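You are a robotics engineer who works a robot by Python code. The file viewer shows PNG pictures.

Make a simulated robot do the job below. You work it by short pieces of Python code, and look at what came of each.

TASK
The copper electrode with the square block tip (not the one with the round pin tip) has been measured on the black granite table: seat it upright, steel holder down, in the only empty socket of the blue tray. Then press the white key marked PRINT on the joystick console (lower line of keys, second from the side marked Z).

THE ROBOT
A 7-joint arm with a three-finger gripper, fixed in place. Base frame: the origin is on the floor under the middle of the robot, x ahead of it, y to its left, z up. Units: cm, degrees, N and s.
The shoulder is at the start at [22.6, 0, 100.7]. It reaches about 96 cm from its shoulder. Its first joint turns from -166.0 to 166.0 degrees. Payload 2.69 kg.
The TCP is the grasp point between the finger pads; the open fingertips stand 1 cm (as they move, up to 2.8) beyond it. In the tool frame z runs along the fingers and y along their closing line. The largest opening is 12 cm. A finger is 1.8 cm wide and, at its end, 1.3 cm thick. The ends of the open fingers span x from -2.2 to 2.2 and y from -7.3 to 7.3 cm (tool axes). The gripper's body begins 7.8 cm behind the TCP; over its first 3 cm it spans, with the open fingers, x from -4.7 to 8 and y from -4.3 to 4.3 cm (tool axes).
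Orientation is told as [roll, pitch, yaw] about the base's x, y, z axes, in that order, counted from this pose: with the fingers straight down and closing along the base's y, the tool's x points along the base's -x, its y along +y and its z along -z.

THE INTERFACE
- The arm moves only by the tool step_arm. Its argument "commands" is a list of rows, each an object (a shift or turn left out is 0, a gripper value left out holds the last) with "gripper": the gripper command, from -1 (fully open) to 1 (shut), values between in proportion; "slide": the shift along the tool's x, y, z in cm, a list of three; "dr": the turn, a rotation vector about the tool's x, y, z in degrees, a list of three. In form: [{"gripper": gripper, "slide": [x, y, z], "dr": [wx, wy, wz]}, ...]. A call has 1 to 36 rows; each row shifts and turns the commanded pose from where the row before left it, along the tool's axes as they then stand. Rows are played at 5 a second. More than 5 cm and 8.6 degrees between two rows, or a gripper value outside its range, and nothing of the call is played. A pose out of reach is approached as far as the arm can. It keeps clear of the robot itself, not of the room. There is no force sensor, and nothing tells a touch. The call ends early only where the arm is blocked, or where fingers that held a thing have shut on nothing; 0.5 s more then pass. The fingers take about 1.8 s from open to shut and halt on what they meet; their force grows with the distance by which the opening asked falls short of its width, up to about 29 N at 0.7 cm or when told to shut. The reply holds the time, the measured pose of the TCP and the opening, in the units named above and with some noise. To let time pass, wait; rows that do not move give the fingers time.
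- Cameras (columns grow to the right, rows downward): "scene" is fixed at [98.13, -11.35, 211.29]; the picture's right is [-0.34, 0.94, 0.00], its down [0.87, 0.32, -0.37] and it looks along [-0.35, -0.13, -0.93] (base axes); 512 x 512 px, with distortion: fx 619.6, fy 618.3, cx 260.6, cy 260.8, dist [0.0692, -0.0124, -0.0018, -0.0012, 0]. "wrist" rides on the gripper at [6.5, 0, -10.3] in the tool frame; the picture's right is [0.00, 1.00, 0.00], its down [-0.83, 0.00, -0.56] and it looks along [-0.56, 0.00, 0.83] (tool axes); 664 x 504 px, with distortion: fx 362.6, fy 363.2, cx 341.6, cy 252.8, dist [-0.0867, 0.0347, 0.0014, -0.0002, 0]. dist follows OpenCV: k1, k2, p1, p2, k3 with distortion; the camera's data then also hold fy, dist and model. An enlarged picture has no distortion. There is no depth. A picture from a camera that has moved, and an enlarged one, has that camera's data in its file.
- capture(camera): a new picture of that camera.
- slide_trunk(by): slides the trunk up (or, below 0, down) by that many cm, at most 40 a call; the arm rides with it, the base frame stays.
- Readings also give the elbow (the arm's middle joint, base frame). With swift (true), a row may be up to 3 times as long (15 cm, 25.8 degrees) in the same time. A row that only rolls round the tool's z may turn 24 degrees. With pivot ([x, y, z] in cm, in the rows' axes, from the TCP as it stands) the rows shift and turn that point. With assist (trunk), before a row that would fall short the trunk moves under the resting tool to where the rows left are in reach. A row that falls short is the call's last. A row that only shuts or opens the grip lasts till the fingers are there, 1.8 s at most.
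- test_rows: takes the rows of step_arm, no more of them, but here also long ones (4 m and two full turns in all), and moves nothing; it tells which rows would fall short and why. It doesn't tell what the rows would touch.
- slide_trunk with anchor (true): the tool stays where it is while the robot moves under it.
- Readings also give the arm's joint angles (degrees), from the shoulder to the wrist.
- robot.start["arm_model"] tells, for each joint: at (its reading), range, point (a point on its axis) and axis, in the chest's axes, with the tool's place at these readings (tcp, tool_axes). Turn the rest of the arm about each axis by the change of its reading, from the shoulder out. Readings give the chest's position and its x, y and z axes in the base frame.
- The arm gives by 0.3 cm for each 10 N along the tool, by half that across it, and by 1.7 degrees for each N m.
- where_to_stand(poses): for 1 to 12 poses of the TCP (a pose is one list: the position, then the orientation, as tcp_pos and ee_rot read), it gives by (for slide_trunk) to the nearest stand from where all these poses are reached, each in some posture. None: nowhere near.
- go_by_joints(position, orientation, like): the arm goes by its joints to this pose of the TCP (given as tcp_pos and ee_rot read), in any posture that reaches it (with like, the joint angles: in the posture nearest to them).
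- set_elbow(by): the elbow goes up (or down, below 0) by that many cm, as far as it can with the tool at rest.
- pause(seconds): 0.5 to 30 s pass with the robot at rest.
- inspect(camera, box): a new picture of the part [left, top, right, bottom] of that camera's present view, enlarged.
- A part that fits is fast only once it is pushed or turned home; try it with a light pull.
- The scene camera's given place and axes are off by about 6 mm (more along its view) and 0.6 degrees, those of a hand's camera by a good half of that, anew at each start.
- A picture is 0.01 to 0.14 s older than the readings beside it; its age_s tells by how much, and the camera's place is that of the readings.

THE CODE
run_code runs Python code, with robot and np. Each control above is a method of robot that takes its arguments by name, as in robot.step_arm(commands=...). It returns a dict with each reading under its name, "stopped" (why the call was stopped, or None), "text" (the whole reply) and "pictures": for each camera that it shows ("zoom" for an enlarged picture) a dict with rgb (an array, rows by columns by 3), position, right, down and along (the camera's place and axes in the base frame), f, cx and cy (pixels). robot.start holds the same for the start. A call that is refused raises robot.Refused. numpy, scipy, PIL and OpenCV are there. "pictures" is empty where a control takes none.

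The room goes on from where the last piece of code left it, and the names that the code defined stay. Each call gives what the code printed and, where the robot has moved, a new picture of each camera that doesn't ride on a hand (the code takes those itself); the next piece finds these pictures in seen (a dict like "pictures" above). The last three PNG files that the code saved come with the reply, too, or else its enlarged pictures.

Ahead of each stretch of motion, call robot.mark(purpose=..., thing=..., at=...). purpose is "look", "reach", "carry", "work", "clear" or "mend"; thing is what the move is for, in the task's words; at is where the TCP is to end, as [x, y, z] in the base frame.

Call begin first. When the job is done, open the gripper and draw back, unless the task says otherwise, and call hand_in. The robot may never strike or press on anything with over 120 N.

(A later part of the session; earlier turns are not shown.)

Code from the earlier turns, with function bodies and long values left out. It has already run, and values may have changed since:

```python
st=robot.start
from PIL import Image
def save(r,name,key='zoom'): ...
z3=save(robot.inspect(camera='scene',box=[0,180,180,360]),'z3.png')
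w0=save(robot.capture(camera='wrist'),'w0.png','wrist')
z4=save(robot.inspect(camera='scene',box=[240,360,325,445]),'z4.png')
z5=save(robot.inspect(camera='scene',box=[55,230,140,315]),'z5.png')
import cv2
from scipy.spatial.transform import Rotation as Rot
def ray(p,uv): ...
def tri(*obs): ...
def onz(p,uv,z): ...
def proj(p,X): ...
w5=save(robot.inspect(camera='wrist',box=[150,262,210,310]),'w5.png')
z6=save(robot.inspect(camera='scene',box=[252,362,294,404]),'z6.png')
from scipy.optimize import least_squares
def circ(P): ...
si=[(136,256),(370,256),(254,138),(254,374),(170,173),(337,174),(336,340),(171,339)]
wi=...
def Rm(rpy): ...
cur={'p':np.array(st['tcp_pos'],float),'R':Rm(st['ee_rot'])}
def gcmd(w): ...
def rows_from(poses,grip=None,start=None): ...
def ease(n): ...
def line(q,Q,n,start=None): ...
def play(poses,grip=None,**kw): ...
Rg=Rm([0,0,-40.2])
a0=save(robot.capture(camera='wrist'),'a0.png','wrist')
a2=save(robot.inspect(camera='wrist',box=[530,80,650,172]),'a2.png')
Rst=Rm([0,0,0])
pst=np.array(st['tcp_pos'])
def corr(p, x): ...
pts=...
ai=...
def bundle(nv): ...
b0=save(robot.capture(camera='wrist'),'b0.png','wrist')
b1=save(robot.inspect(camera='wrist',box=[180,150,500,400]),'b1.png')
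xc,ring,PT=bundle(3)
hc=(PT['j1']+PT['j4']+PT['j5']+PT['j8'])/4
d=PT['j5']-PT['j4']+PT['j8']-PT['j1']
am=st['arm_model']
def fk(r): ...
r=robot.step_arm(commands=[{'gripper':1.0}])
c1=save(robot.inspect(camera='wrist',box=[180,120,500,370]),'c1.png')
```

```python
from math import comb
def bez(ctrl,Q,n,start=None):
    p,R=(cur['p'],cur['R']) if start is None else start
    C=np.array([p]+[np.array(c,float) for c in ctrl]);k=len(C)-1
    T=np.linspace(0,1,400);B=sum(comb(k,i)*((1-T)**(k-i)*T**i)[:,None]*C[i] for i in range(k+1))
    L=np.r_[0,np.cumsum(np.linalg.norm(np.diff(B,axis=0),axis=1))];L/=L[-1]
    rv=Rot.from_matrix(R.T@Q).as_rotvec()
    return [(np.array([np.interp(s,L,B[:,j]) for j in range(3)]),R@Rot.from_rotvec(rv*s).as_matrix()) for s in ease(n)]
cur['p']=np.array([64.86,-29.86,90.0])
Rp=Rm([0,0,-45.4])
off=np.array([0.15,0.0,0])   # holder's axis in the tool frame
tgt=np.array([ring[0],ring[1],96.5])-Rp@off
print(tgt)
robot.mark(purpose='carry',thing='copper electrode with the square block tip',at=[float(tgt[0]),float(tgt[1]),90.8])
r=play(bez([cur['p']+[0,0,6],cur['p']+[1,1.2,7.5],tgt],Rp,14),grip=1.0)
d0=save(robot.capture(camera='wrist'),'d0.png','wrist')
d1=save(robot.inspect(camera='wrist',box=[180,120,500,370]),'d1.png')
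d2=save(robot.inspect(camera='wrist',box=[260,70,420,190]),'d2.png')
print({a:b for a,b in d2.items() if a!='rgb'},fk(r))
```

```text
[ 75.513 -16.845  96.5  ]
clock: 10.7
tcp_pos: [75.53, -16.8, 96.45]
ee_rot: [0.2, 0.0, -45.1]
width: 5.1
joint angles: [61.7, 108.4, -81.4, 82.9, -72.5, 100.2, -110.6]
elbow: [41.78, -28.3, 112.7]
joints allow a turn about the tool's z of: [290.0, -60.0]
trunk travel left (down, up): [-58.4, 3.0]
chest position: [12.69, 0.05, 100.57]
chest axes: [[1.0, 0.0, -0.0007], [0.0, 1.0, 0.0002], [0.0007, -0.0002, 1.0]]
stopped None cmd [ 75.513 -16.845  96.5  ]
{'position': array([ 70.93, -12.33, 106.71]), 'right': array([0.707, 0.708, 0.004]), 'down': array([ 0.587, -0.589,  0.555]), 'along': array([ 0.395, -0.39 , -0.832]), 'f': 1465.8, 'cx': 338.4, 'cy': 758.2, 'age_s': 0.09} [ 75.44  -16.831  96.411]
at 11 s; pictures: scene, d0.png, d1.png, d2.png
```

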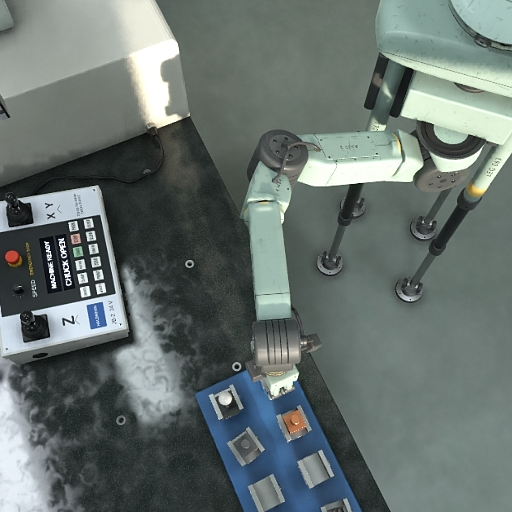

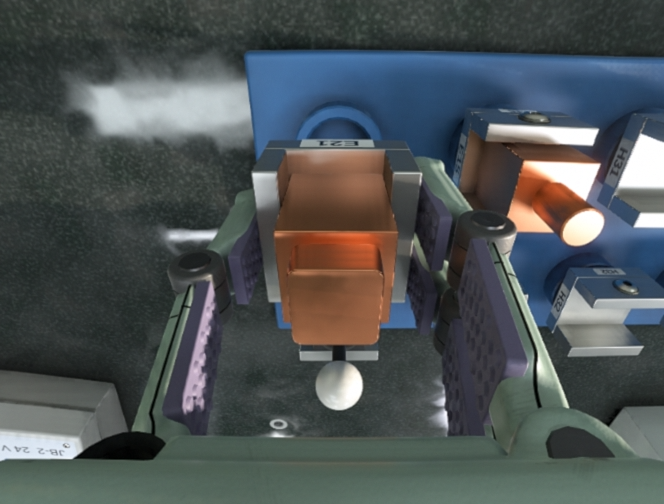

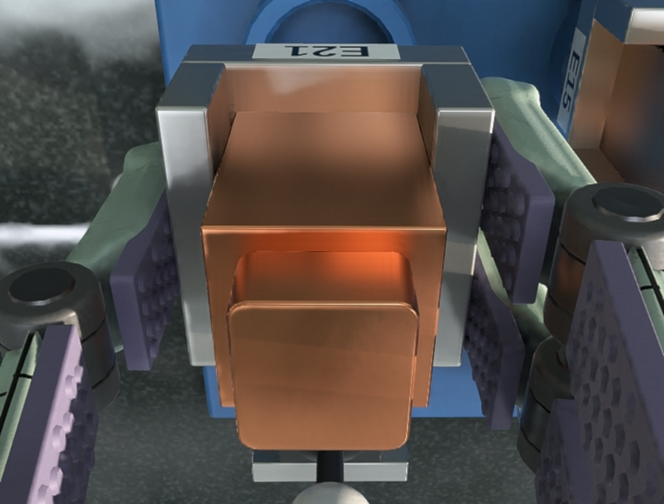

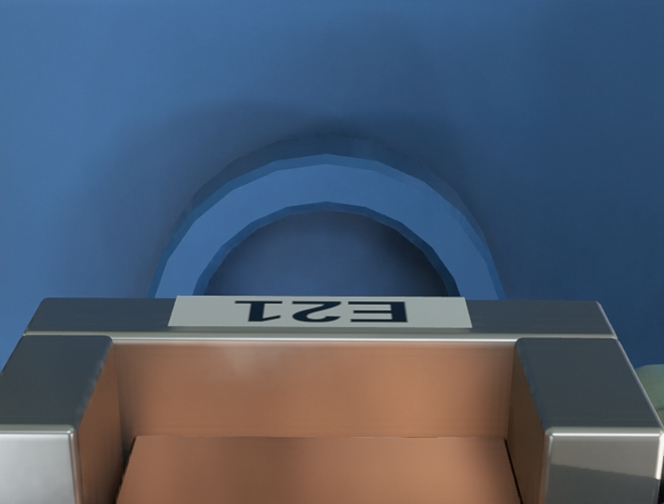

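```python
for w in (d0,d1,d2): w['kind']='w'; w['view']=3
di=[(196,290),(208,262),(229,237),(258,217),(292,205),(328,201),(364,206),(398,219),(427,239),(448,265),(459,293)]
rings=[(z6,si),(w5,wi),(a2,ai),(d2,di)]
pts['pin'].append((d0,(582.5,227)));pts['ball'].append((d0,(339,385)));pts['ea'].append((d0,(486,125)));pts['eb'].append((d0,(599,128)));pts['ins2'].append((d0,(279,424)));pts['tray'].append((d0,(246,52)))
xc,ring,PT=bundle(4)
hc=(PT['j1']+PT['j4']+PT['j5']+PT['j8'])/4;print(hc)
obs={'j1':(156,108),'j2':(206,108),'j3':(437,108),'j4':(494,109),'j5':(461,365),'j8':(191,366),'c1':(201,227),'c2':(446,227),'c3':(429,407),'c4':(220,407),'tip':(324,379)}
D=corr(d1,xc)
def held(v): return np.array([Rot.from_rotvec(v[3:],degrees=True).apply(PT[n]-hc)+v[:3] for n in obs])
s=least_squares(lambda v:(proj(D,held(v))-np.array(list(obs.values()))).ravel(),[75.4,-16.7,96.5,0,0,-5])
print('held',s.x,np.abs(s.fun).max())
foot=s.x[:3]+Rot.from_rotvec(s.x[3:],degrees=True).apply([0,0,-5.2]);print('foot',foot)
D2=corr(d2,xc)
P=np.array([onz(D2,u,ring[2]) for u in di]);print(circ(P))
rc=least_squares(lambda a:np.linalg.norm(P[:,:2]-a,axis=1)-ring[3],ring[:2]).x;print('ring here',rc,'offset',rc-foot[:2], rc-s.x[:2])
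print('holder bottom edge',[onz(D2,u,s.x[2]-3.2) for u in [(43,298),(598,301)]], held(s.x)[[0,3]])
im=np.clip(np.asarray(d2['rgb']).astype(float)*1.8,0,255).astype(np.uint8).copy()
th=np.linspace(0,2*np.pi,60)
for c,rad,col in ((rc,ring[3],(255,255,0)),(foot[:2],1.75,(255,0,0))):
    for u in proj(D2,np.stack([c[0]+rad*np.cos(th),c[1]+rad*np.sin(th),ring[2]+0*th],1)): cv2.circle(im,(int(round(u[0])),int(round(u[1]))),1,col,-1)
Image.fromarray(im).save('ov.png')
```

```text
rms 0.6510538442118696 scene [-0.098 -0.043  0.058 -0.035  0.145  0.11 ] wrist [0.276 0.054 0.061 0.259 0.01  0.222] sd [0.188 0.199 0.284 0.161 0.131 0.171]
ring [ 75.59  -16.729  87.069   1.941] [0.204 0.196 0.323 0.009]
[ 64.93  -29.719  90.019]
held [ 75.611 -16.82   96.471  -0.02   -0.181  -5.132] 1.2265175607552692
foot [ 75.627 -16.822  91.271]
(array([ 75.578, -16.695,   1.917]), np.float64(0.01818082300027135))
ring here [ 75.599 -16.716] offset [-0.029  0.106] [-0.012  0.104]
holder bottom edge [array([ 72.03 , -16.765,  93.271]), array([ 75.631, -13.229,  93.271])] [[ 72.035 -16.805  96.441]
 [ 75.636 -13.23   96.482]]
at 11 s; pictures: ov.png
```

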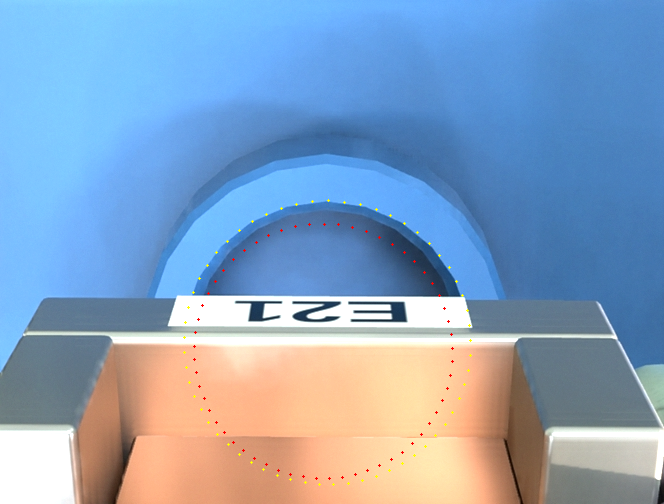

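```python
print(PT['ea'],PT['eb'])
dz=(PT['ea'][2]+PT['eb'][2])/2-s.x[2]-0.08;print(dz)
p0=cur['p'].copy(); end=p0+[-0.02,0.10,dz]
robot.mark(purpose='carry',thing='copper electrode with the square block tip',at=[float(v) for v in end])
fr=[.07,.22,.40,.56,.68,.77,.85,.91,.96,.99,1]
poses=[(p0+np.array([-0.02*min(1,f/.5),0.10*min(1,f/.5),dz*f]),Rp) for f in fr]
r=play(poses,grip=1.0)
e0=save(robot.capture(camera='wrist'),'e0.png','wrist')
e1=save(robot.inspect(camera='wrist',box=[180,120,500,370]),'e1.png')
print(e0['position'],fk(r))
```

```text
[ 78.464 -10.358  90.774] [82.05  -6.796 90.851]
-5.738504483737119
clock: 13.2
tcp_pos: [75.22, -16.62, 90.68]
ee_rot: [0.2, 0.1, -45.1]
width: 5.1
joint angles: [62.9, 104.2, -84.6, 87.6, -75.8, 95.7, -108.6]
elbow: [41.64, -29.51, 109.89]
joints allow a turn about the tool's z of: [280.0, -60.0]
trunk travel left (down, up): [-58.4, 3.0]
chest position: [12.68, 0.05, 100.58]
chest axes: [[1.0, 0.0, -0.0006], [0.0, 1.0, 0.0002], [0.0006, -0.0002, 1.0]]
stopped None cmd [ 75.493 -16.745  90.761]
[ 70.84 -12.22 101.05] [ 75.272 -16.625  90.696]
at 13 s; pictures: scene, e0.png, e1.png
```

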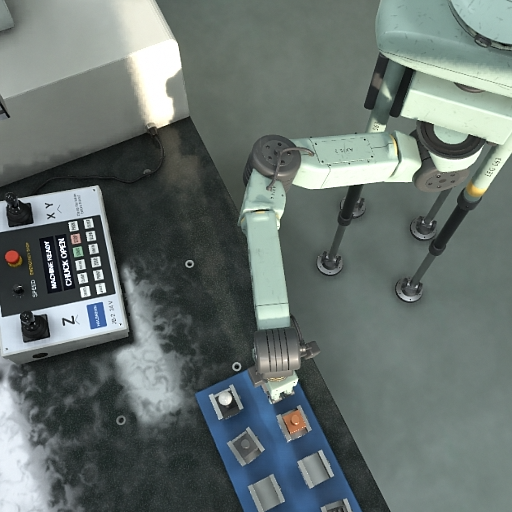

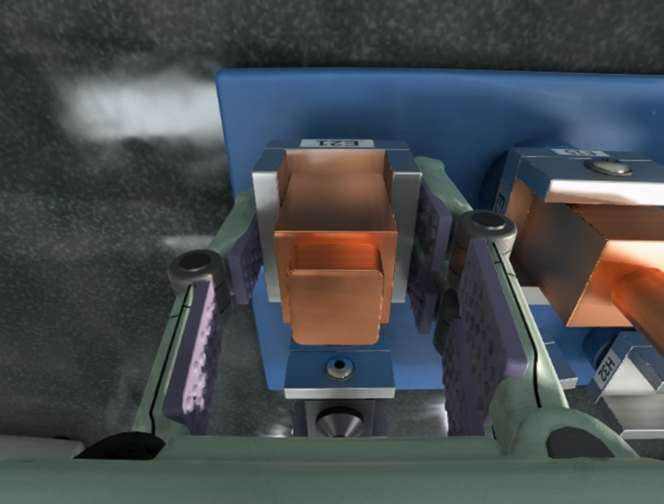

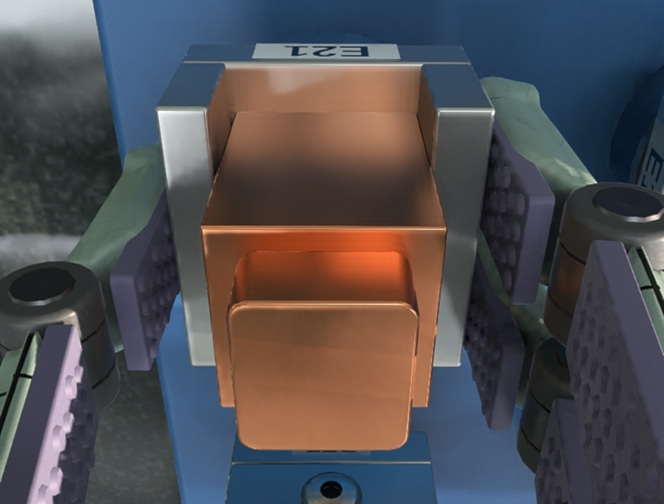

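```python
e2=save(robot.inspect(camera='wrist',box=[380,120,664,340]),'e2.png')
for w in (e0,e1,e2): w['kind']='w'; w['view']=4
E=corr(e0,xc)
print(proj(E,[PT['ea'],PT['tray']]))
D=corr(e1,xc)
s2=least_squares(lambda v:(proj(D,held(v))-np.array(list(obs.values()))).ravel(),[75.4,-16.7,91,0,0,-5]);print(s2.x)
print(tri((corr(d0,xc),(486,125)),(E,(551,179)),(corr(z4,xc),(361,271))))
z7=save(robot.inspect(camera='scene',box=[235,355,320,440]),'z7.png')
```

```text
[[550.661 175.962]
 [215.004  66.597]]
[ 75.531 -16.723  90.814  -0.119  -0.157  -5.154]
(array([ 78.451, -10.381,  90.833]), [0.08, 0.06, 0.08])
at 13 s; pictures: e2.png, z7.png
```

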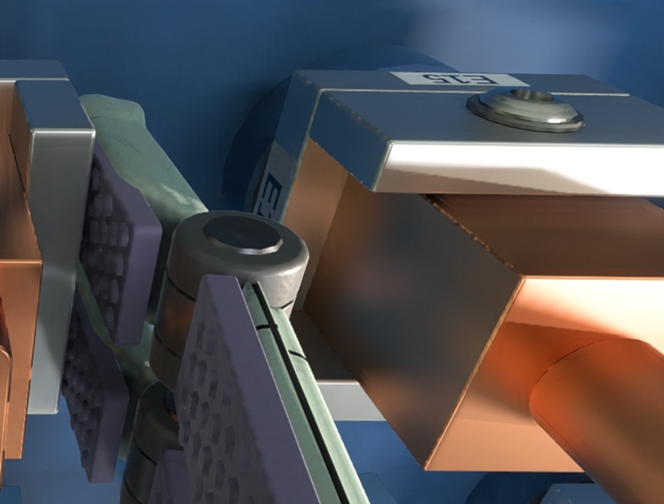

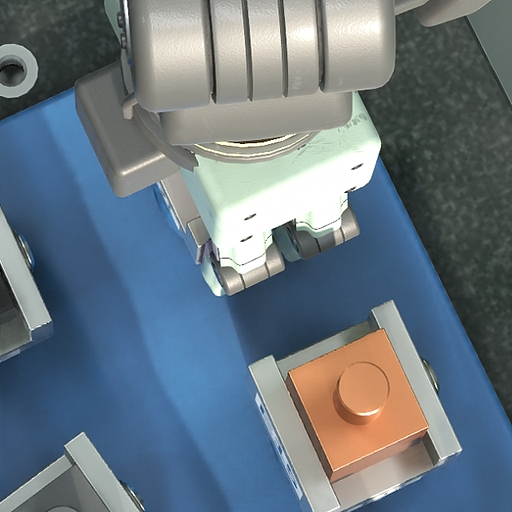

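```python
robot.mark(purpose='work',thing='copper electrode with the square block tip',at=[float(v) for v in cur['p']+[0,0,-.25]])
r=play(line(cur['p']+[0,0,-.25],Rp,2),grip=1.0)
f0=save(robot.capture(camera='wrist'),'f0.png','wrist')
f2=save(robot.inspect(camera='wrist',box=[380,120,664,340]),'f2.png')
print(f0['position'],fk(r))
```

```text
clock: 13.6
tcp_pos: [75.24, -16.61, 90.67]
ee_rot: [0.1, 0.1, -45.1]
width: 5.1
joint angles: [62.8, 104.2, -84.6, 87.5, -75.9, 95.7, -108.7]
elbow: [41.64, -29.51, 109.89]
joints allow a turn about the tool's z of: [280.0, -60.0]
trunk travel left (down, up): [-58.4, 3.0]
chest position: [12.66, 0.06, 100.58]
chest axes: [[1.0, 0.0, -0.0003], [0.0, 1.0, 0.0001], [0.0003, -0.0001, 1.0]]
stopped None cmd [ 75.493 -16.745  90.511]
[ 70.86 -12.2  101.05] [ 75.326 -16.61   90.71 ]
at 14 s; pictures: scene, f0.png, f2.png
```

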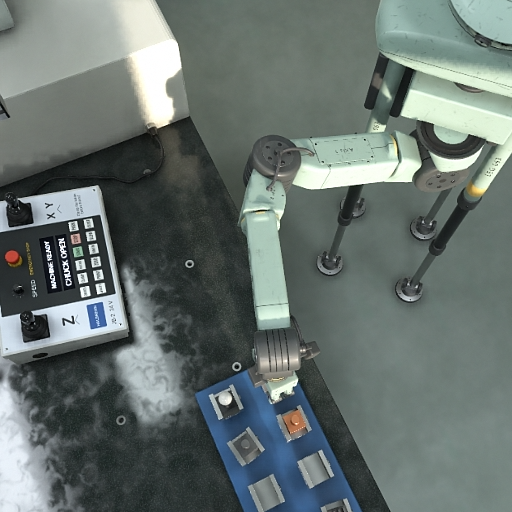

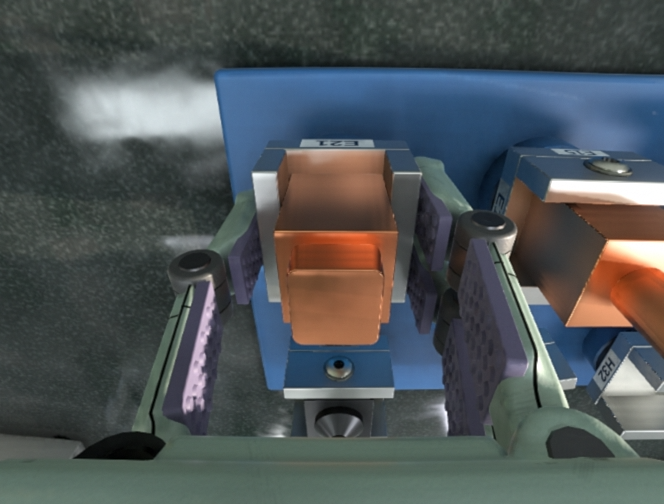

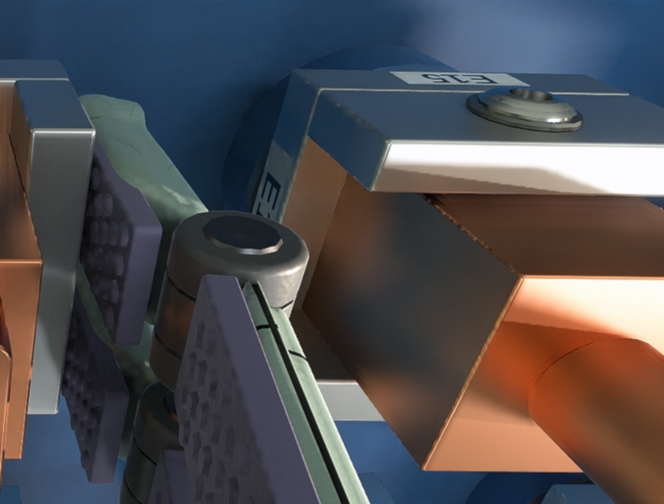

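```python
for n in ('zero','mm','rel','start'): print(n,PT[n])
u=PT['zero']-PT['mm']+PT['rel']-PT['start'];u[2]=0;u/=np.linalg.norm(u)
v=PT['rel']-PT['zero']+PT['start']-PT['mm'];v-=u*(u@v);v/=np.linalg.norm(v)
nrm=np.cross(v,u);print(u,v,nrm,np.degrees(np.arctan2(u[1],u[0])),np.degrees(np.arcsin(v[2])))
def onpl(p,uv,X=None,n=None):
    X=PT['zero'] if X is None else X; n=nrm if n is None else n
    o,d=ray(p,uv);return o+d*((X-o)@n)/(d@n)
Z5=corr(z5,xc);Z3=corr(z3,xc)
key=onpl(Z5,(261,270.5));print('PRINT',key)
for q in [(229,244),(282,236),(293,295),(239,304)]: d=onpl(Z5,q)-key;print('corner',d@u,d@v)
for nme,q in {'front':(362,428),'front2':(280,17),'zjoy':(100,420),'xy':(60,100)}.items(): d=onpl(Z3,q,key-0.4*nrm)-key;print(nme,d@u,d@v)
# fingertip in the tool frame
B=corr(b1,xc);tb=np.array([64.86,-29.86,89.98])
def tooly(p,uv,t,R,y):
    o,d=ray(p,uv);o=R.T@(o-t);d=R.T@d;return o+d*(y-o[1])/d[1]
print([tooly(B,q,tb,Rg,-3.6) for q in [(139,90),(151,165),(52,228),(80,316)]])
print([tooly(B,q,tb,Rg,3.6) for q in [(523,27),(511,105),(505,150),(497,215)]])
def keyR(yaw,tilt):
    return Rot.from_rotvec(-u*tilt,degrees=True).as_matrix()@Rm([0,0,yaw]) if (Rot.from_rotvec(-u*5,degrees=True).apply([0,0,-1])@v>(np.array([0,0,-1])@v)) else Rot.from_rotvec(u*tilt,degrees=True).as_matrix()@Rm([0,0,yaw])
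for yaw in (-20,-5,10,35):
    Rk=keyR(yaw,7);tip=np.array([0,-4.9,2.3])
    pk=key-Rk@tip
    A=line(cur['p']+[0,0,11],Rp,3);Bp=line(pk-Rk[:,2]*5,Rk,14,A[-1]);Cc=line(pk+Rk[:,2]*.5,Rk,3,Bp[-1])
    print(yaw,Rk[:,2],pk,robot.test_rows(commands=rows_from(A+Bp+Cc))['text'])
```

```text
zero [ 65.103 -59.113  91.788]
mm [ 62.614 -60.845  91.774]
rel [ 66.854 -61.696  92.069]
start [ 64.4   -63.381  92.126]
[0.823 0.569 0.   ] [ 0.566 -0.818  0.101] [-0.058  0.083  0.995] 34.65640202464755 5.810028099322866
PRINT [ 67.575 -57.383  91.786]
corner -1.1991051088138456 0.886263691116
corner -1.1023565943635363 -0.891816715801342
corner 1.1220836038908792 -0.8947056101454853
corner 1.0493561458288077 0.9105934631394407
front 12.92173951665709 -3.6901927050414005
front2 -20.83973434723419 -3.522847434348576
zjoy 8.2497919687656 13.58458155672662
xy -17.106061003516388 13.295352481023672
[array([ 0.657, -3.6  ,  2.694]), array([-1.024, -3.6  ,  2.674]), array([ 0.863, -3.6  , -2.312]), array([-0.853, -3.6  , -2.171])]
[array([2.1  , 3.6  , 2.174]), array([0.559, 3.6  , 2.209]), array([-0.393,  3.6  ,  2.164]), array([-1.859,  3.6  ,  2.041])]
-20 [ 0.069 -0.1   -0.993] [ 69.103 -52.565  93.723] would fall short: row 14, 15, 16, 17, 18, 19, 20 (row 14: joint 7 at its end (1 is at the shoulder); short by 1.9 cm and 1.0 degrees; another posture of the arm reaches the last pose; with assist the robot looks for a place from which the rows are in reach)
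-5 [ 0.069 -0.1   -0.993] [ 67.858 -52.294  93.609] would fall short: row 13, 14, 15, 16, 17, 18, 19, 20 (row 13: joint 7 at its end (1 is at the shoulder); short by 3.2 cm and 4.0 degrees; another posture of the arm reaches the last pose; with assist the robot looks for a place from which the rows are in reach)
10 [ 0.069 -0.1   -0.993] [ 66.583 -52.354  93.526] would fall short: row 12, 13, 14, 15, 16, 17, 18, 19, 20 (row 12: joint 7 at its end (1 is at the shoulder); short by 3.1 cm and 5.0 degrees; another posture of the arm reaches the last pose; with assist the robot looks for a place from which the rows are in reach)
35 [ 0.069 -0.1   -0.993] [ 64.625 -53.169  93.471] would fall short: row 11, 12, 13, 14, 15, 16, 17, 18, 19, 20 (row 11: joint 6, 7 at its end (1 is at the shoulder); short by 3.8 cm and 8.0 degrees; another posture of the arm reaches the last pose; with assist the robot looks for a place from which the rows are in reach)
at 14 s; pictures: scene
```

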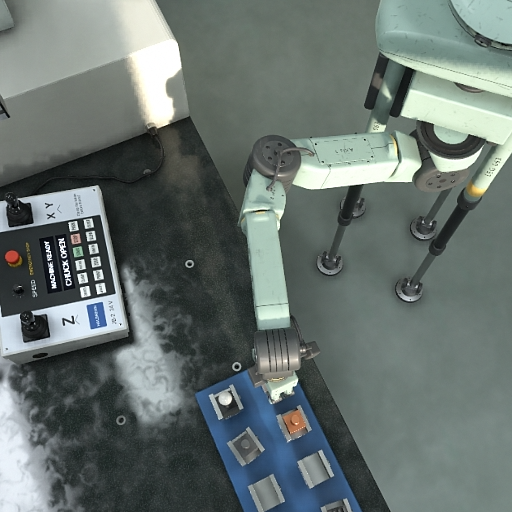

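```python
vh=np.array([u[1],-u[0],0])
def keyR2(yaw,tilt,roll):
    R=keyR(yaw,tilt)
    for sg in (1,-1):
        Q=R@Rot.from_rotvec([sg*roll,0,0],degrees=True).as_matrix()
        if Q[2,1]>R[2,1]: return Q
for yaw,tilt,roll in ((-55.3,8,10),(-55.3,12,10),(-55.3,15,10),(-55.3,18,10),(-45,12,10)):
    Rk=keyR2(yaw,tilt,roll);tip=np.array([0,-4.25,2.4])
    pk=key-Rk@tip
    A=line(cur['p']+[0,0,11],Rp,3);Bp=line(pk+nrm*4,Rk,14,A[-1]);Cc=line(pk-nrm*.5,Rk,3,Bp[-1])
    wc=pk+nrm*4-Rk[:,2]*23.54
    print(yaw,tilt,Rk[:,2],pk,np.linalg.norm(wc-[22.64,0,100.6]),robot.test_rows(commands=rows_from(A+Bp+Cc))['text'])
```

```text
-55.3 8 [ 0.221 -0.014 -0.975] [ 70.427 -54.883  94.857] 71.99840994484332 every row is in reach
-55.3 12 [ 0.259 -0.07  -0.963] [ 70.306 -54.707  94.819] 70.18134645749213 every row is in reach
-55.3 15 [ 0.288 -0.111 -0.951] [ 70.217 -54.577  94.781] 68.81071174901327 every row is in reach
-55.3 18 [ 0.316 -0.151 -0.937] [ 70.128 -54.449  94.735] 67.43721189385096 every row is in reach
-45 12 [ 0.24  -0.046 -0.97 ] [ 69.881 -54.2    94.679] 70.238337392896 every row is in reach
at 14 s; pictures: scene
```

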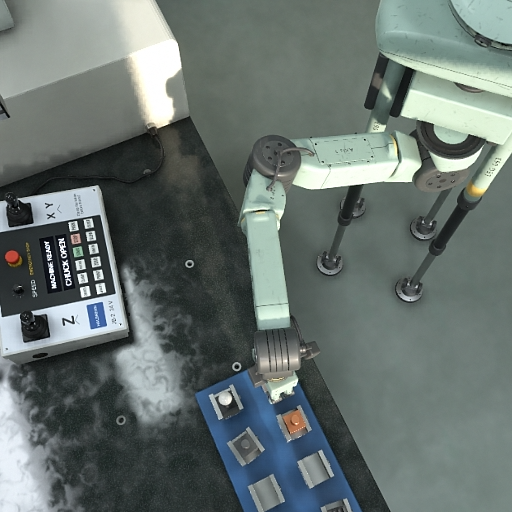

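```python
Rk=keyR2(-55.3,13,9);tip=np.array([0,-4.25,2.42])
aim=key+0.25*v+0.15*u
pk=aim-Rk@tip;hov=pk+nrm*3.0
p0=cur['p'].copy();up=p0+[0,0,6.5]
C=np.array([up,up+[0,0,6.5],up+[-.5,-4,6.5],hov+[0.5,6,3.5],hov]);T=np.linspace(0,1,400)
Bz=sum(comb(4,i)*((1-T)**(4-i)*T**i)[:,None]*C[i] for i in range(5))
path=np.vstack([np.linspace(p0,up,50)[:-1],Bz]);L=np.r_[0,np.cumsum(np.linalg.norm(np.diff(path,axis=0),axis=1))]
rv=Rot.from_matrix(Rp.T@Rk).as_rotvec();poses=[]
for sfrac in ease(21):
    l=sfrac*L[-1];a=np.clip((l-9)/(L[-1]-9),0,1)
    poses.append((np.array([np.interp(l,L,path[:,j]) for j in range(3)]),Rp@Rot.from_rotvec(rv*a).as_matrix()))
print(np.array([p for p,_ in poses]))
t=robot.test_rows(commands=rows_from(poses))['text'];print(t)
if t.startswith('every'):
    robot.mark(purpose='clear',thing='copper electrode with the square block tip',at=[float(x) for x in p0])
    r=robot.step_arm(commands=[{'gripper':gcmd(7.2)}]);print(r['width'],r['tcp_pos'])
    g0=save(robot.capture(camera='wrist'),'g0.png','wrist')
    if r['width']>6.8:
        robot.mark(purpose='reach',thing='white key marked PRINT',at=[float(x) for x in hov])
        r=play(poses)
        h0=save(robot.capture(camera='wrist'),'h0.png','wrist')
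        z8=save(robot.inspect(camera='scene',box=[235,350,325,440]),'z8.png')
        print(h0['position'],fk(r))
```

```text
[[ 75.493 -16.745  90.78 ]
 [ 75.493 -16.745  91.58 ]
 [ 75.493 -16.745  92.892]
 [ 75.493 -16.745  94.689]
 [ 75.493 -16.745  96.929]
 [ 75.437 -17.169  99.506]
 [ 75.136 -19.353 101.379]
 [ 74.698 -22.478 102.06 ]
 [ 74.22  -25.872 102.231]
 [ 73.726 -29.389 102.151]
 [ 73.229 -32.94  101.919]
 [ 72.741 -36.443 101.584]
 [ 72.275 -39.82  101.176]
 [ 71.843 -42.995 100.717]
 [ 71.455 -45.896 100.223]
 [ 71.12  -48.457  99.708]
 [ 70.847 -50.62   99.19 ]
 [ 70.642 -52.332  98.688]
 [ 70.507 -53.557  98.237]
 [ 70.436 -54.279  97.901]
 [ 70.416 -54.513  97.772]]
every row is in reach
7.15 [75.32, -16.73, 90.55]
clock: 19.9
tcp_pos: [70.32, -54.33, 97.73]
ee_rot: [8.9, -12.9, -55.0]
width: 7.15
joint angles: [73.5, 104.1, -81.2, 43.0, -84.3, 90.8, -154.5]
elbow: [35.7, -32.34, 110.16]
joints allow a turn about the tool's z of: [330.0, -10.0]
trunk travel left (down, up): [-58.4, 3.0]
chest position: [12.59, -0.05, 100.7]
chest axes: [[1.0, 0.0, -0.0001], [0.0, 1.0, 0.0], [0.0001, 0.0, 1.0]]
stopped None cmd [ 70.416 -54.513  97.772]
[ 64.16 -48.21 106.09] [ 70.232 -54.393  97.578]
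at 20 s; pictures: scene, g0.png, h0.png, z8.png
```

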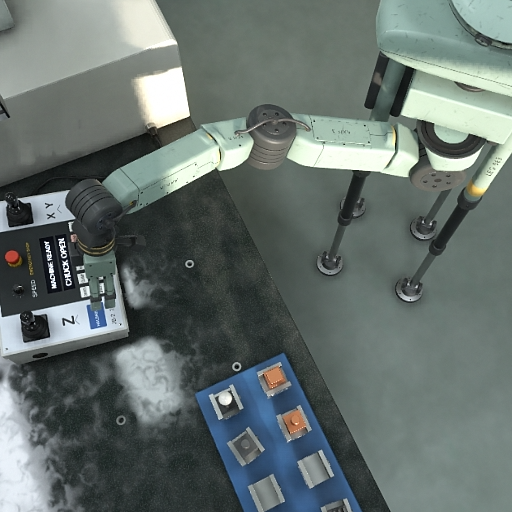

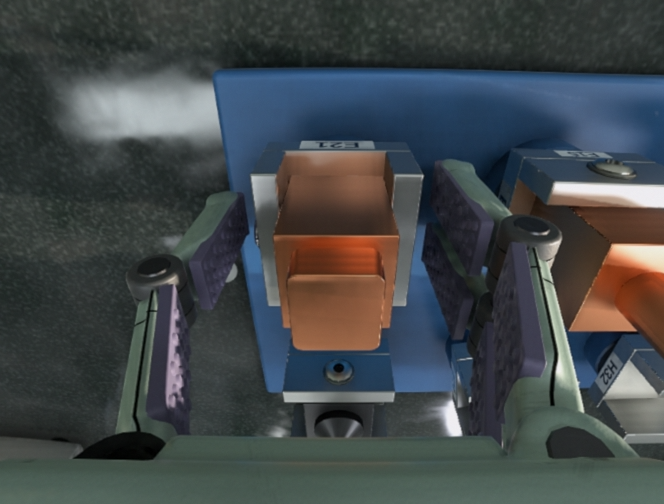

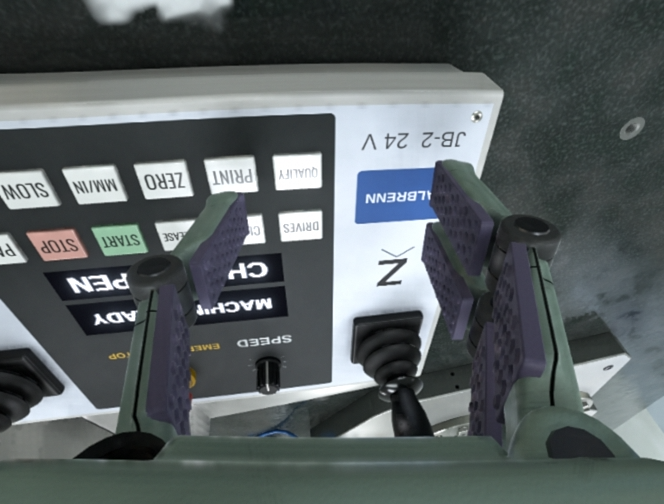

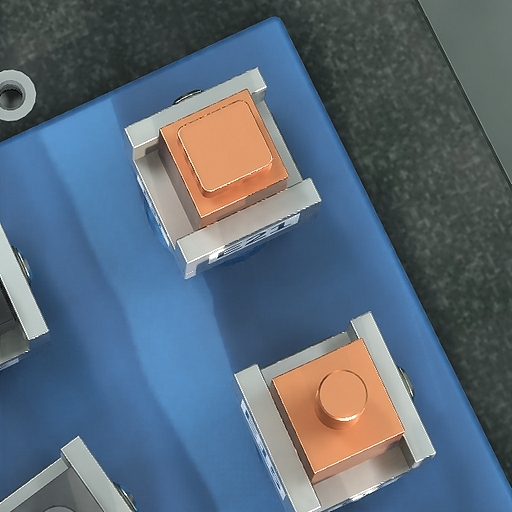

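```python
h1=save(robot.inspect(camera='wrist',box=[120,130,340,270]),'h1.png')
h2=save(robot.inspect(camera='wrist',box=[170,145,290,250]),'h2.png')
for w in (h0,h1,h2): w['kind']='w'; w['view']=4
for w in (e0,e1,e2): w['view']=99
print(proj(corr(h1,xc),[key,PT['zero']]))
```

```text
[[326.833 179.007]
 [119.09  190.517]]
at 20 s; pictures: h1.png, h2.png
```

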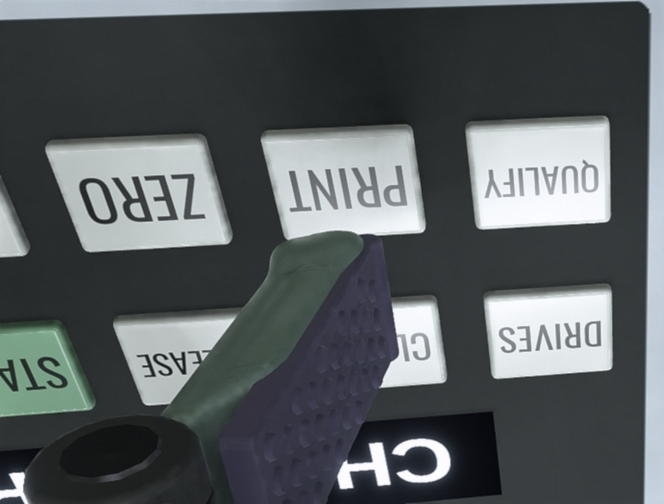

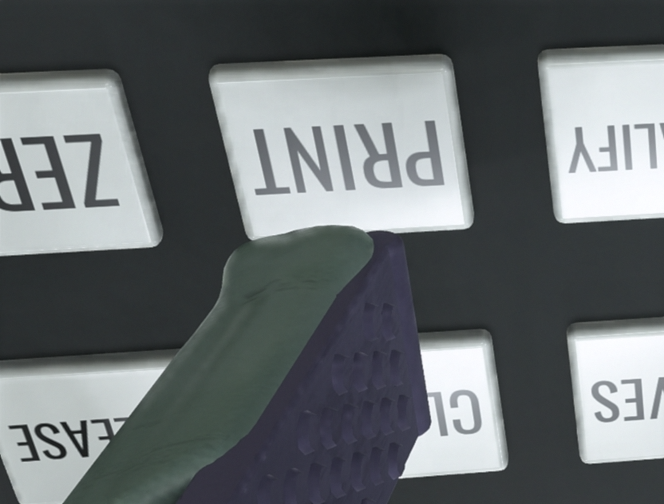

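```python
pts['zero'].append((h1,(139,196)))
pts['print']=[(z5,(261,270.5)),(h1,(345,186))]
pts['qual']=[(z5,(275.5,351)),(h1,(540,177))]
pts['drives']=[(z5,(182,370)),(h1,(550,335))]
pts['mm'].append((h0,(94,186)));pts['start'].append((h0,(119,241)))
pts['cscrew']=[(z3,(340,410)),(h0,(477,117))]
pts['ins2'].append((h0,(632,128)))
xc,ring,PT=bundle(5)
for n in ('zero','mm','print','qual','drives','rel','start'): print(n,PT[n])
print(xc[12:].reshape(-1,6))
H=corr(h1,xc);th_=np.array([70.32,-54.36,97.7]);Rh=Rm([8.9,-12.9,-55.0])
print('cam in tool',Rh.T@(H['position']-th_))
def toolx(p,uv,t,R,x):
    o,d=ray(p,uv);o=R.T@(o-t);d=R.T@d;return o+d*(x-o[0])/d[0]
key=PT['print']
for q,x in [((381,236),.8),((345,231),.85),((300,238),.85),((275,248),.85),((397,357),-.8)]:
    X=toolx(H,q,th_,Rh,x);W=th_+Rh@X-key;print(X,'rel key u v n',np.array([W@u,W@v,W@nrm]))
for q in [(381,236),(397,357)]:
    X=tooly(H,q,th_,Rh,-3.58);W=th_+Rh@X-key;print(X,'rel key u v n',np.array([W@u,W@v,W@nrm]))
W=th_+Rh@tip-key;print('model',W@u,W@v,W@nrm)
# key height over the panel
Hh=corr(h2,xc);top=onpl(Hh,(335,80),key);o,d=ray(Hh,(332,59));t=((top-o)@v)/(d@v);print('key height',(top-(o+t*d))@nrm)
```

```text
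rms 0.6326037215928866 scene [-0.129 -0.053 -0.104  0.034  0.142 -0.074] wrist [ 0.212  0.239 -0.241  0.332  0.063  0.077] sd [0.177 0.212 0.258 0.152 0.135 0.149]
ring [ 75.507 -16.72   87.433   1.937] [0.197 0.203 0.305 0.008]
zero [ 65.176 -59.043  92.167]
mm [ 62.7  -60.82  92.14]
print [ 67.648 -57.319  92.175]
qual [ 70.109 -55.618  92.184]
drives [ 71.875 -58.143  92.49 ]
rel [ 66.93  -61.643  92.434]
start [ 64.481 -63.337  92.492]
[[-0.001 -0.015 -0.008  0.048  0.     0.008]
 [ 0.097  0.023  0.054 -0.012  0.017  0.089]
 [ 0.003  0.028 -0.008 -0.023  0.027 -0.024]
 [-0.01  -0.02  -0.011  0.001 -0.013 -0.029]
 [-0.038 -0.005 -0.014  0.008 -0.026 -0.011]]
cam in tool [  6.43    0.236 -10.548]
[ 0.8   -3.443  2.08 ] rel key u v n [ 0.799 -0.807  2.921]
[ 0.85  -3.911  2.121] rel key u v n [ 0.344 -0.84   2.802]
[ 0.85  -4.428  1.899] rel key u v n [-0.202 -0.854  2.94 ]
[ 0.85  -4.652  1.595] rel key u v n [-0.471 -0.885  3.204]
[-0.8   -3.381  1.719] rel key u v n [0.814 0.735 3.482]
[ 0.591 -3.58   2.548] rel key u v n [ 0.739 -0.539  2.466]
[-1.198 -3.58   2.394] rel key u v n [0.725 1.217 2.838]
model 0.06014266568890134 0.04820426084659961 2.561420608881659
key height 0.4472108401801299
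at 20 s; pictures: none, as the robot has not moved
```

```python
p0=cur['p'].copy();lat=-0.15*u+0.15*v;dn=3.0
end=p0+lat-nrm*dn
robot.mark(purpose='work',thing='white key marked PRINT',at=[float(x) for x in end])
poses=[(p0+lat*min(1,f/.6)-nrm*dn*f,Rk) for f in (.12,.36,.6,.77,.88,.96,1)]
r=play(poses)
k0=save(robot.capture(camera='wrist'),'k0.png','wrist')
k1=save(robot.inspect(camera='wrist',box=[120,150,340,290]),'k1.png')
k2=save(robot.inspect(camera='scene',box=[20,220,125,325]),'k2.png')
print(k0['position'],fk(r))
```

```text
clock: 21.5
tcp_pos: [70.41, -54.91, 94.97]
ee_rot: [8.6, -13.0, -54.8]
width: 7.21
joint angles: [74.1, 102.0, -82.1, 44.2, -85.2, 88.6, -154.4]
elbow: [35.75, -32.7, 108.7]
joints allow a turn about the tool's z of: [330.0, -10.0]
trunk travel left (down, up): [-58.4, 3.0]
chest position: [12.55, -0.03, 100.71]
chest axes: [[1.0, 0.0, 0.0004], [0.0, 1.0, -0.0003], [-0.0004, 0.0003, 1.0]]
stopped None cmd [ 70.55  -54.971  94.802]
[ 64.26 -48.77 103.52] [ 70.3   -55.006  94.904]
at 21 s; pictures: scene, k0.png, k1.png, k2.png
```

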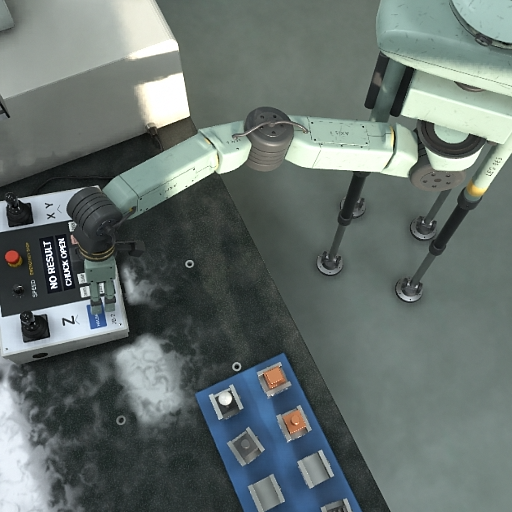

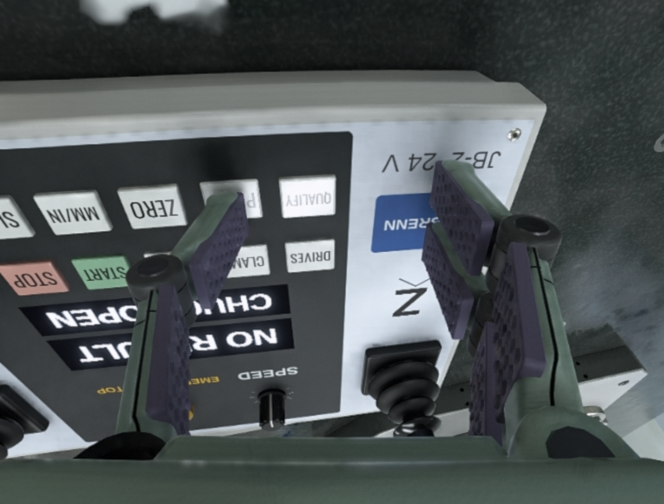

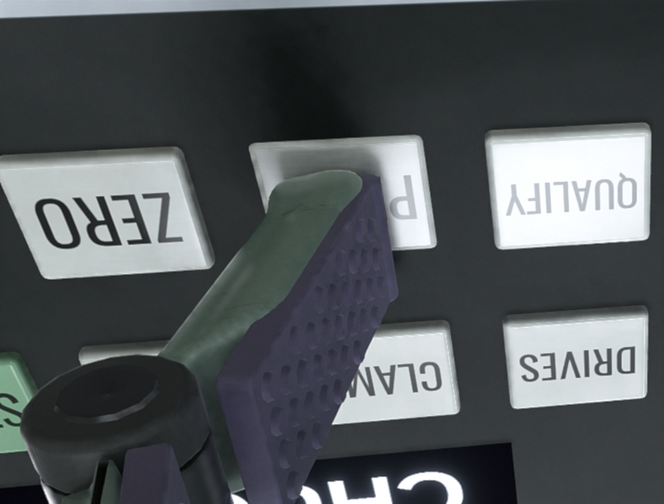

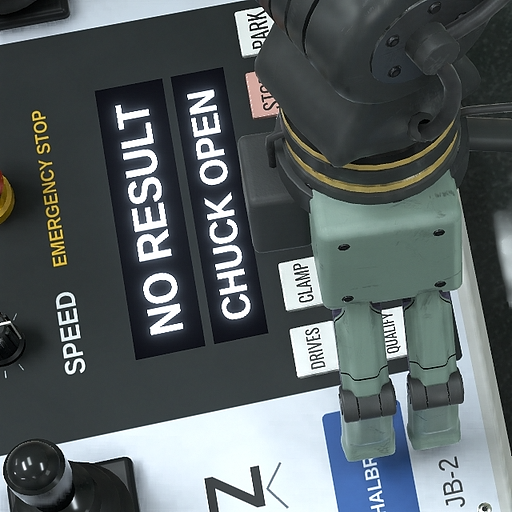

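```python
p0=cur['p'].copy();end=p0+np.array([0,0,12.])-vh*9
poses=bez([p0+nrm*6,p0+nrm*9,end],Rk,10)
t=robot.test_rows(commands=rows_from(poses))['text'];print(t)
if t.startswith('every'):
    robot.mark(purpose='clear',thing='white key marked PRINT',at=[float(x) for x in end])
    r=play(poses,grip=np.r_[[gcmd(7.2)]*3,np.linspace(gcmd(7.2),-1,8)[1:]])
    m0=save(robot.capture(camera='wrist'),'m0.png','wrist')
    m1=save(robot.inspect(camera='scene',box=[0,180,180,360]),'m1.png')
    m2=save(robot.inspect(camera='scene',box=[185,335,362,512]),'m2.png')
    z8['kind']='s';Z8=corr(z8,xc)
    print('holder centre',np.mean([onz(Z8,q,PT['ea'][2]) for q in [(124,128),(258,68),(320,200),(185,262)]],0),'socket',ring)
```

```text
every row is in reach
clock: 23.7
tcp_pos: [65.07, -47.45, 106.77]
ee_rot: [9.2, -13.4, -55.5]
width: 11.95
joint angles: [85.7, 111.2, -74.0, 64.1, -78.0, 96.8, -141.8]
elbow: [28.53, -32.94, 114.48]
joints allow a turn about the tool's z of: [50.0, -30.0]
trunk travel left (down, up): [-58.4, 3.0]
chest position: [12.58, -0.05, 100.7]
chest axes: [[1.0, 0.0, 0.0], [0.0, 1.0, 0.0], [0.0, 0.0, 1.0]]
stopped None cmd [ 65.432 -47.568 106.802]
holder centre [ 75.318 -16.622  91.131] socket [ 75.507 -16.72   87.433   1.937]
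at 24 s; pictures: scene, m0.png, m1.png, m2.png
```

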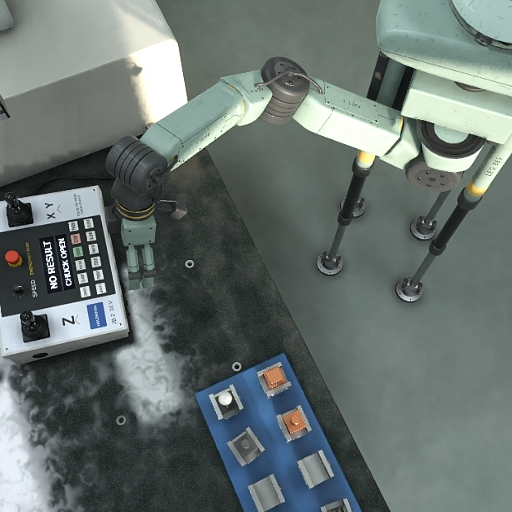

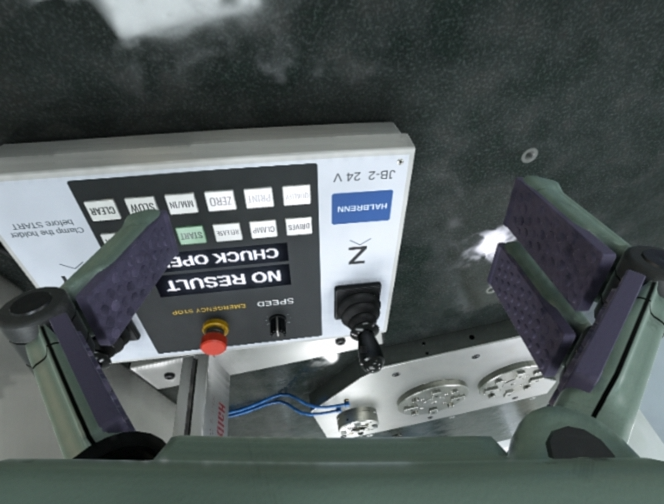

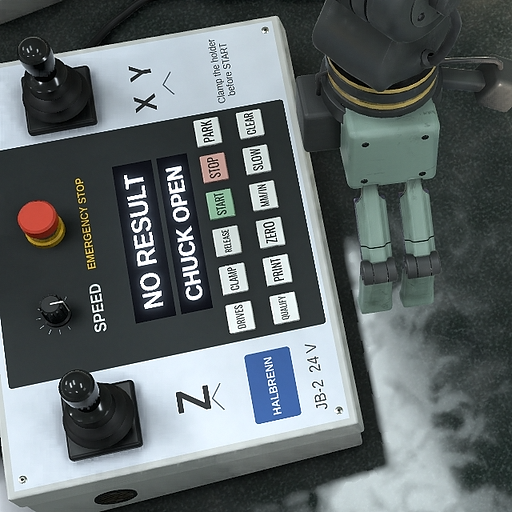

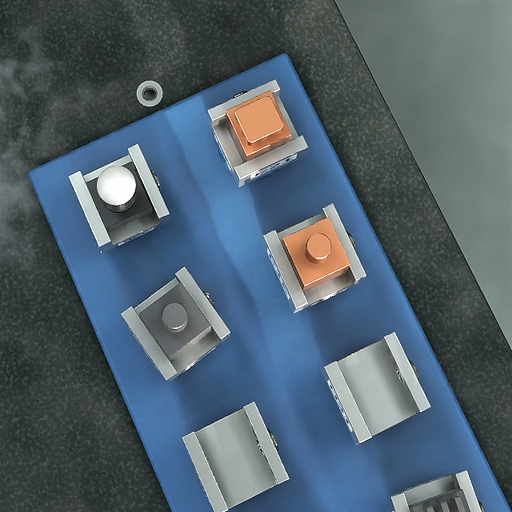

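Request:
hand_in()

```text
Handed in.
```

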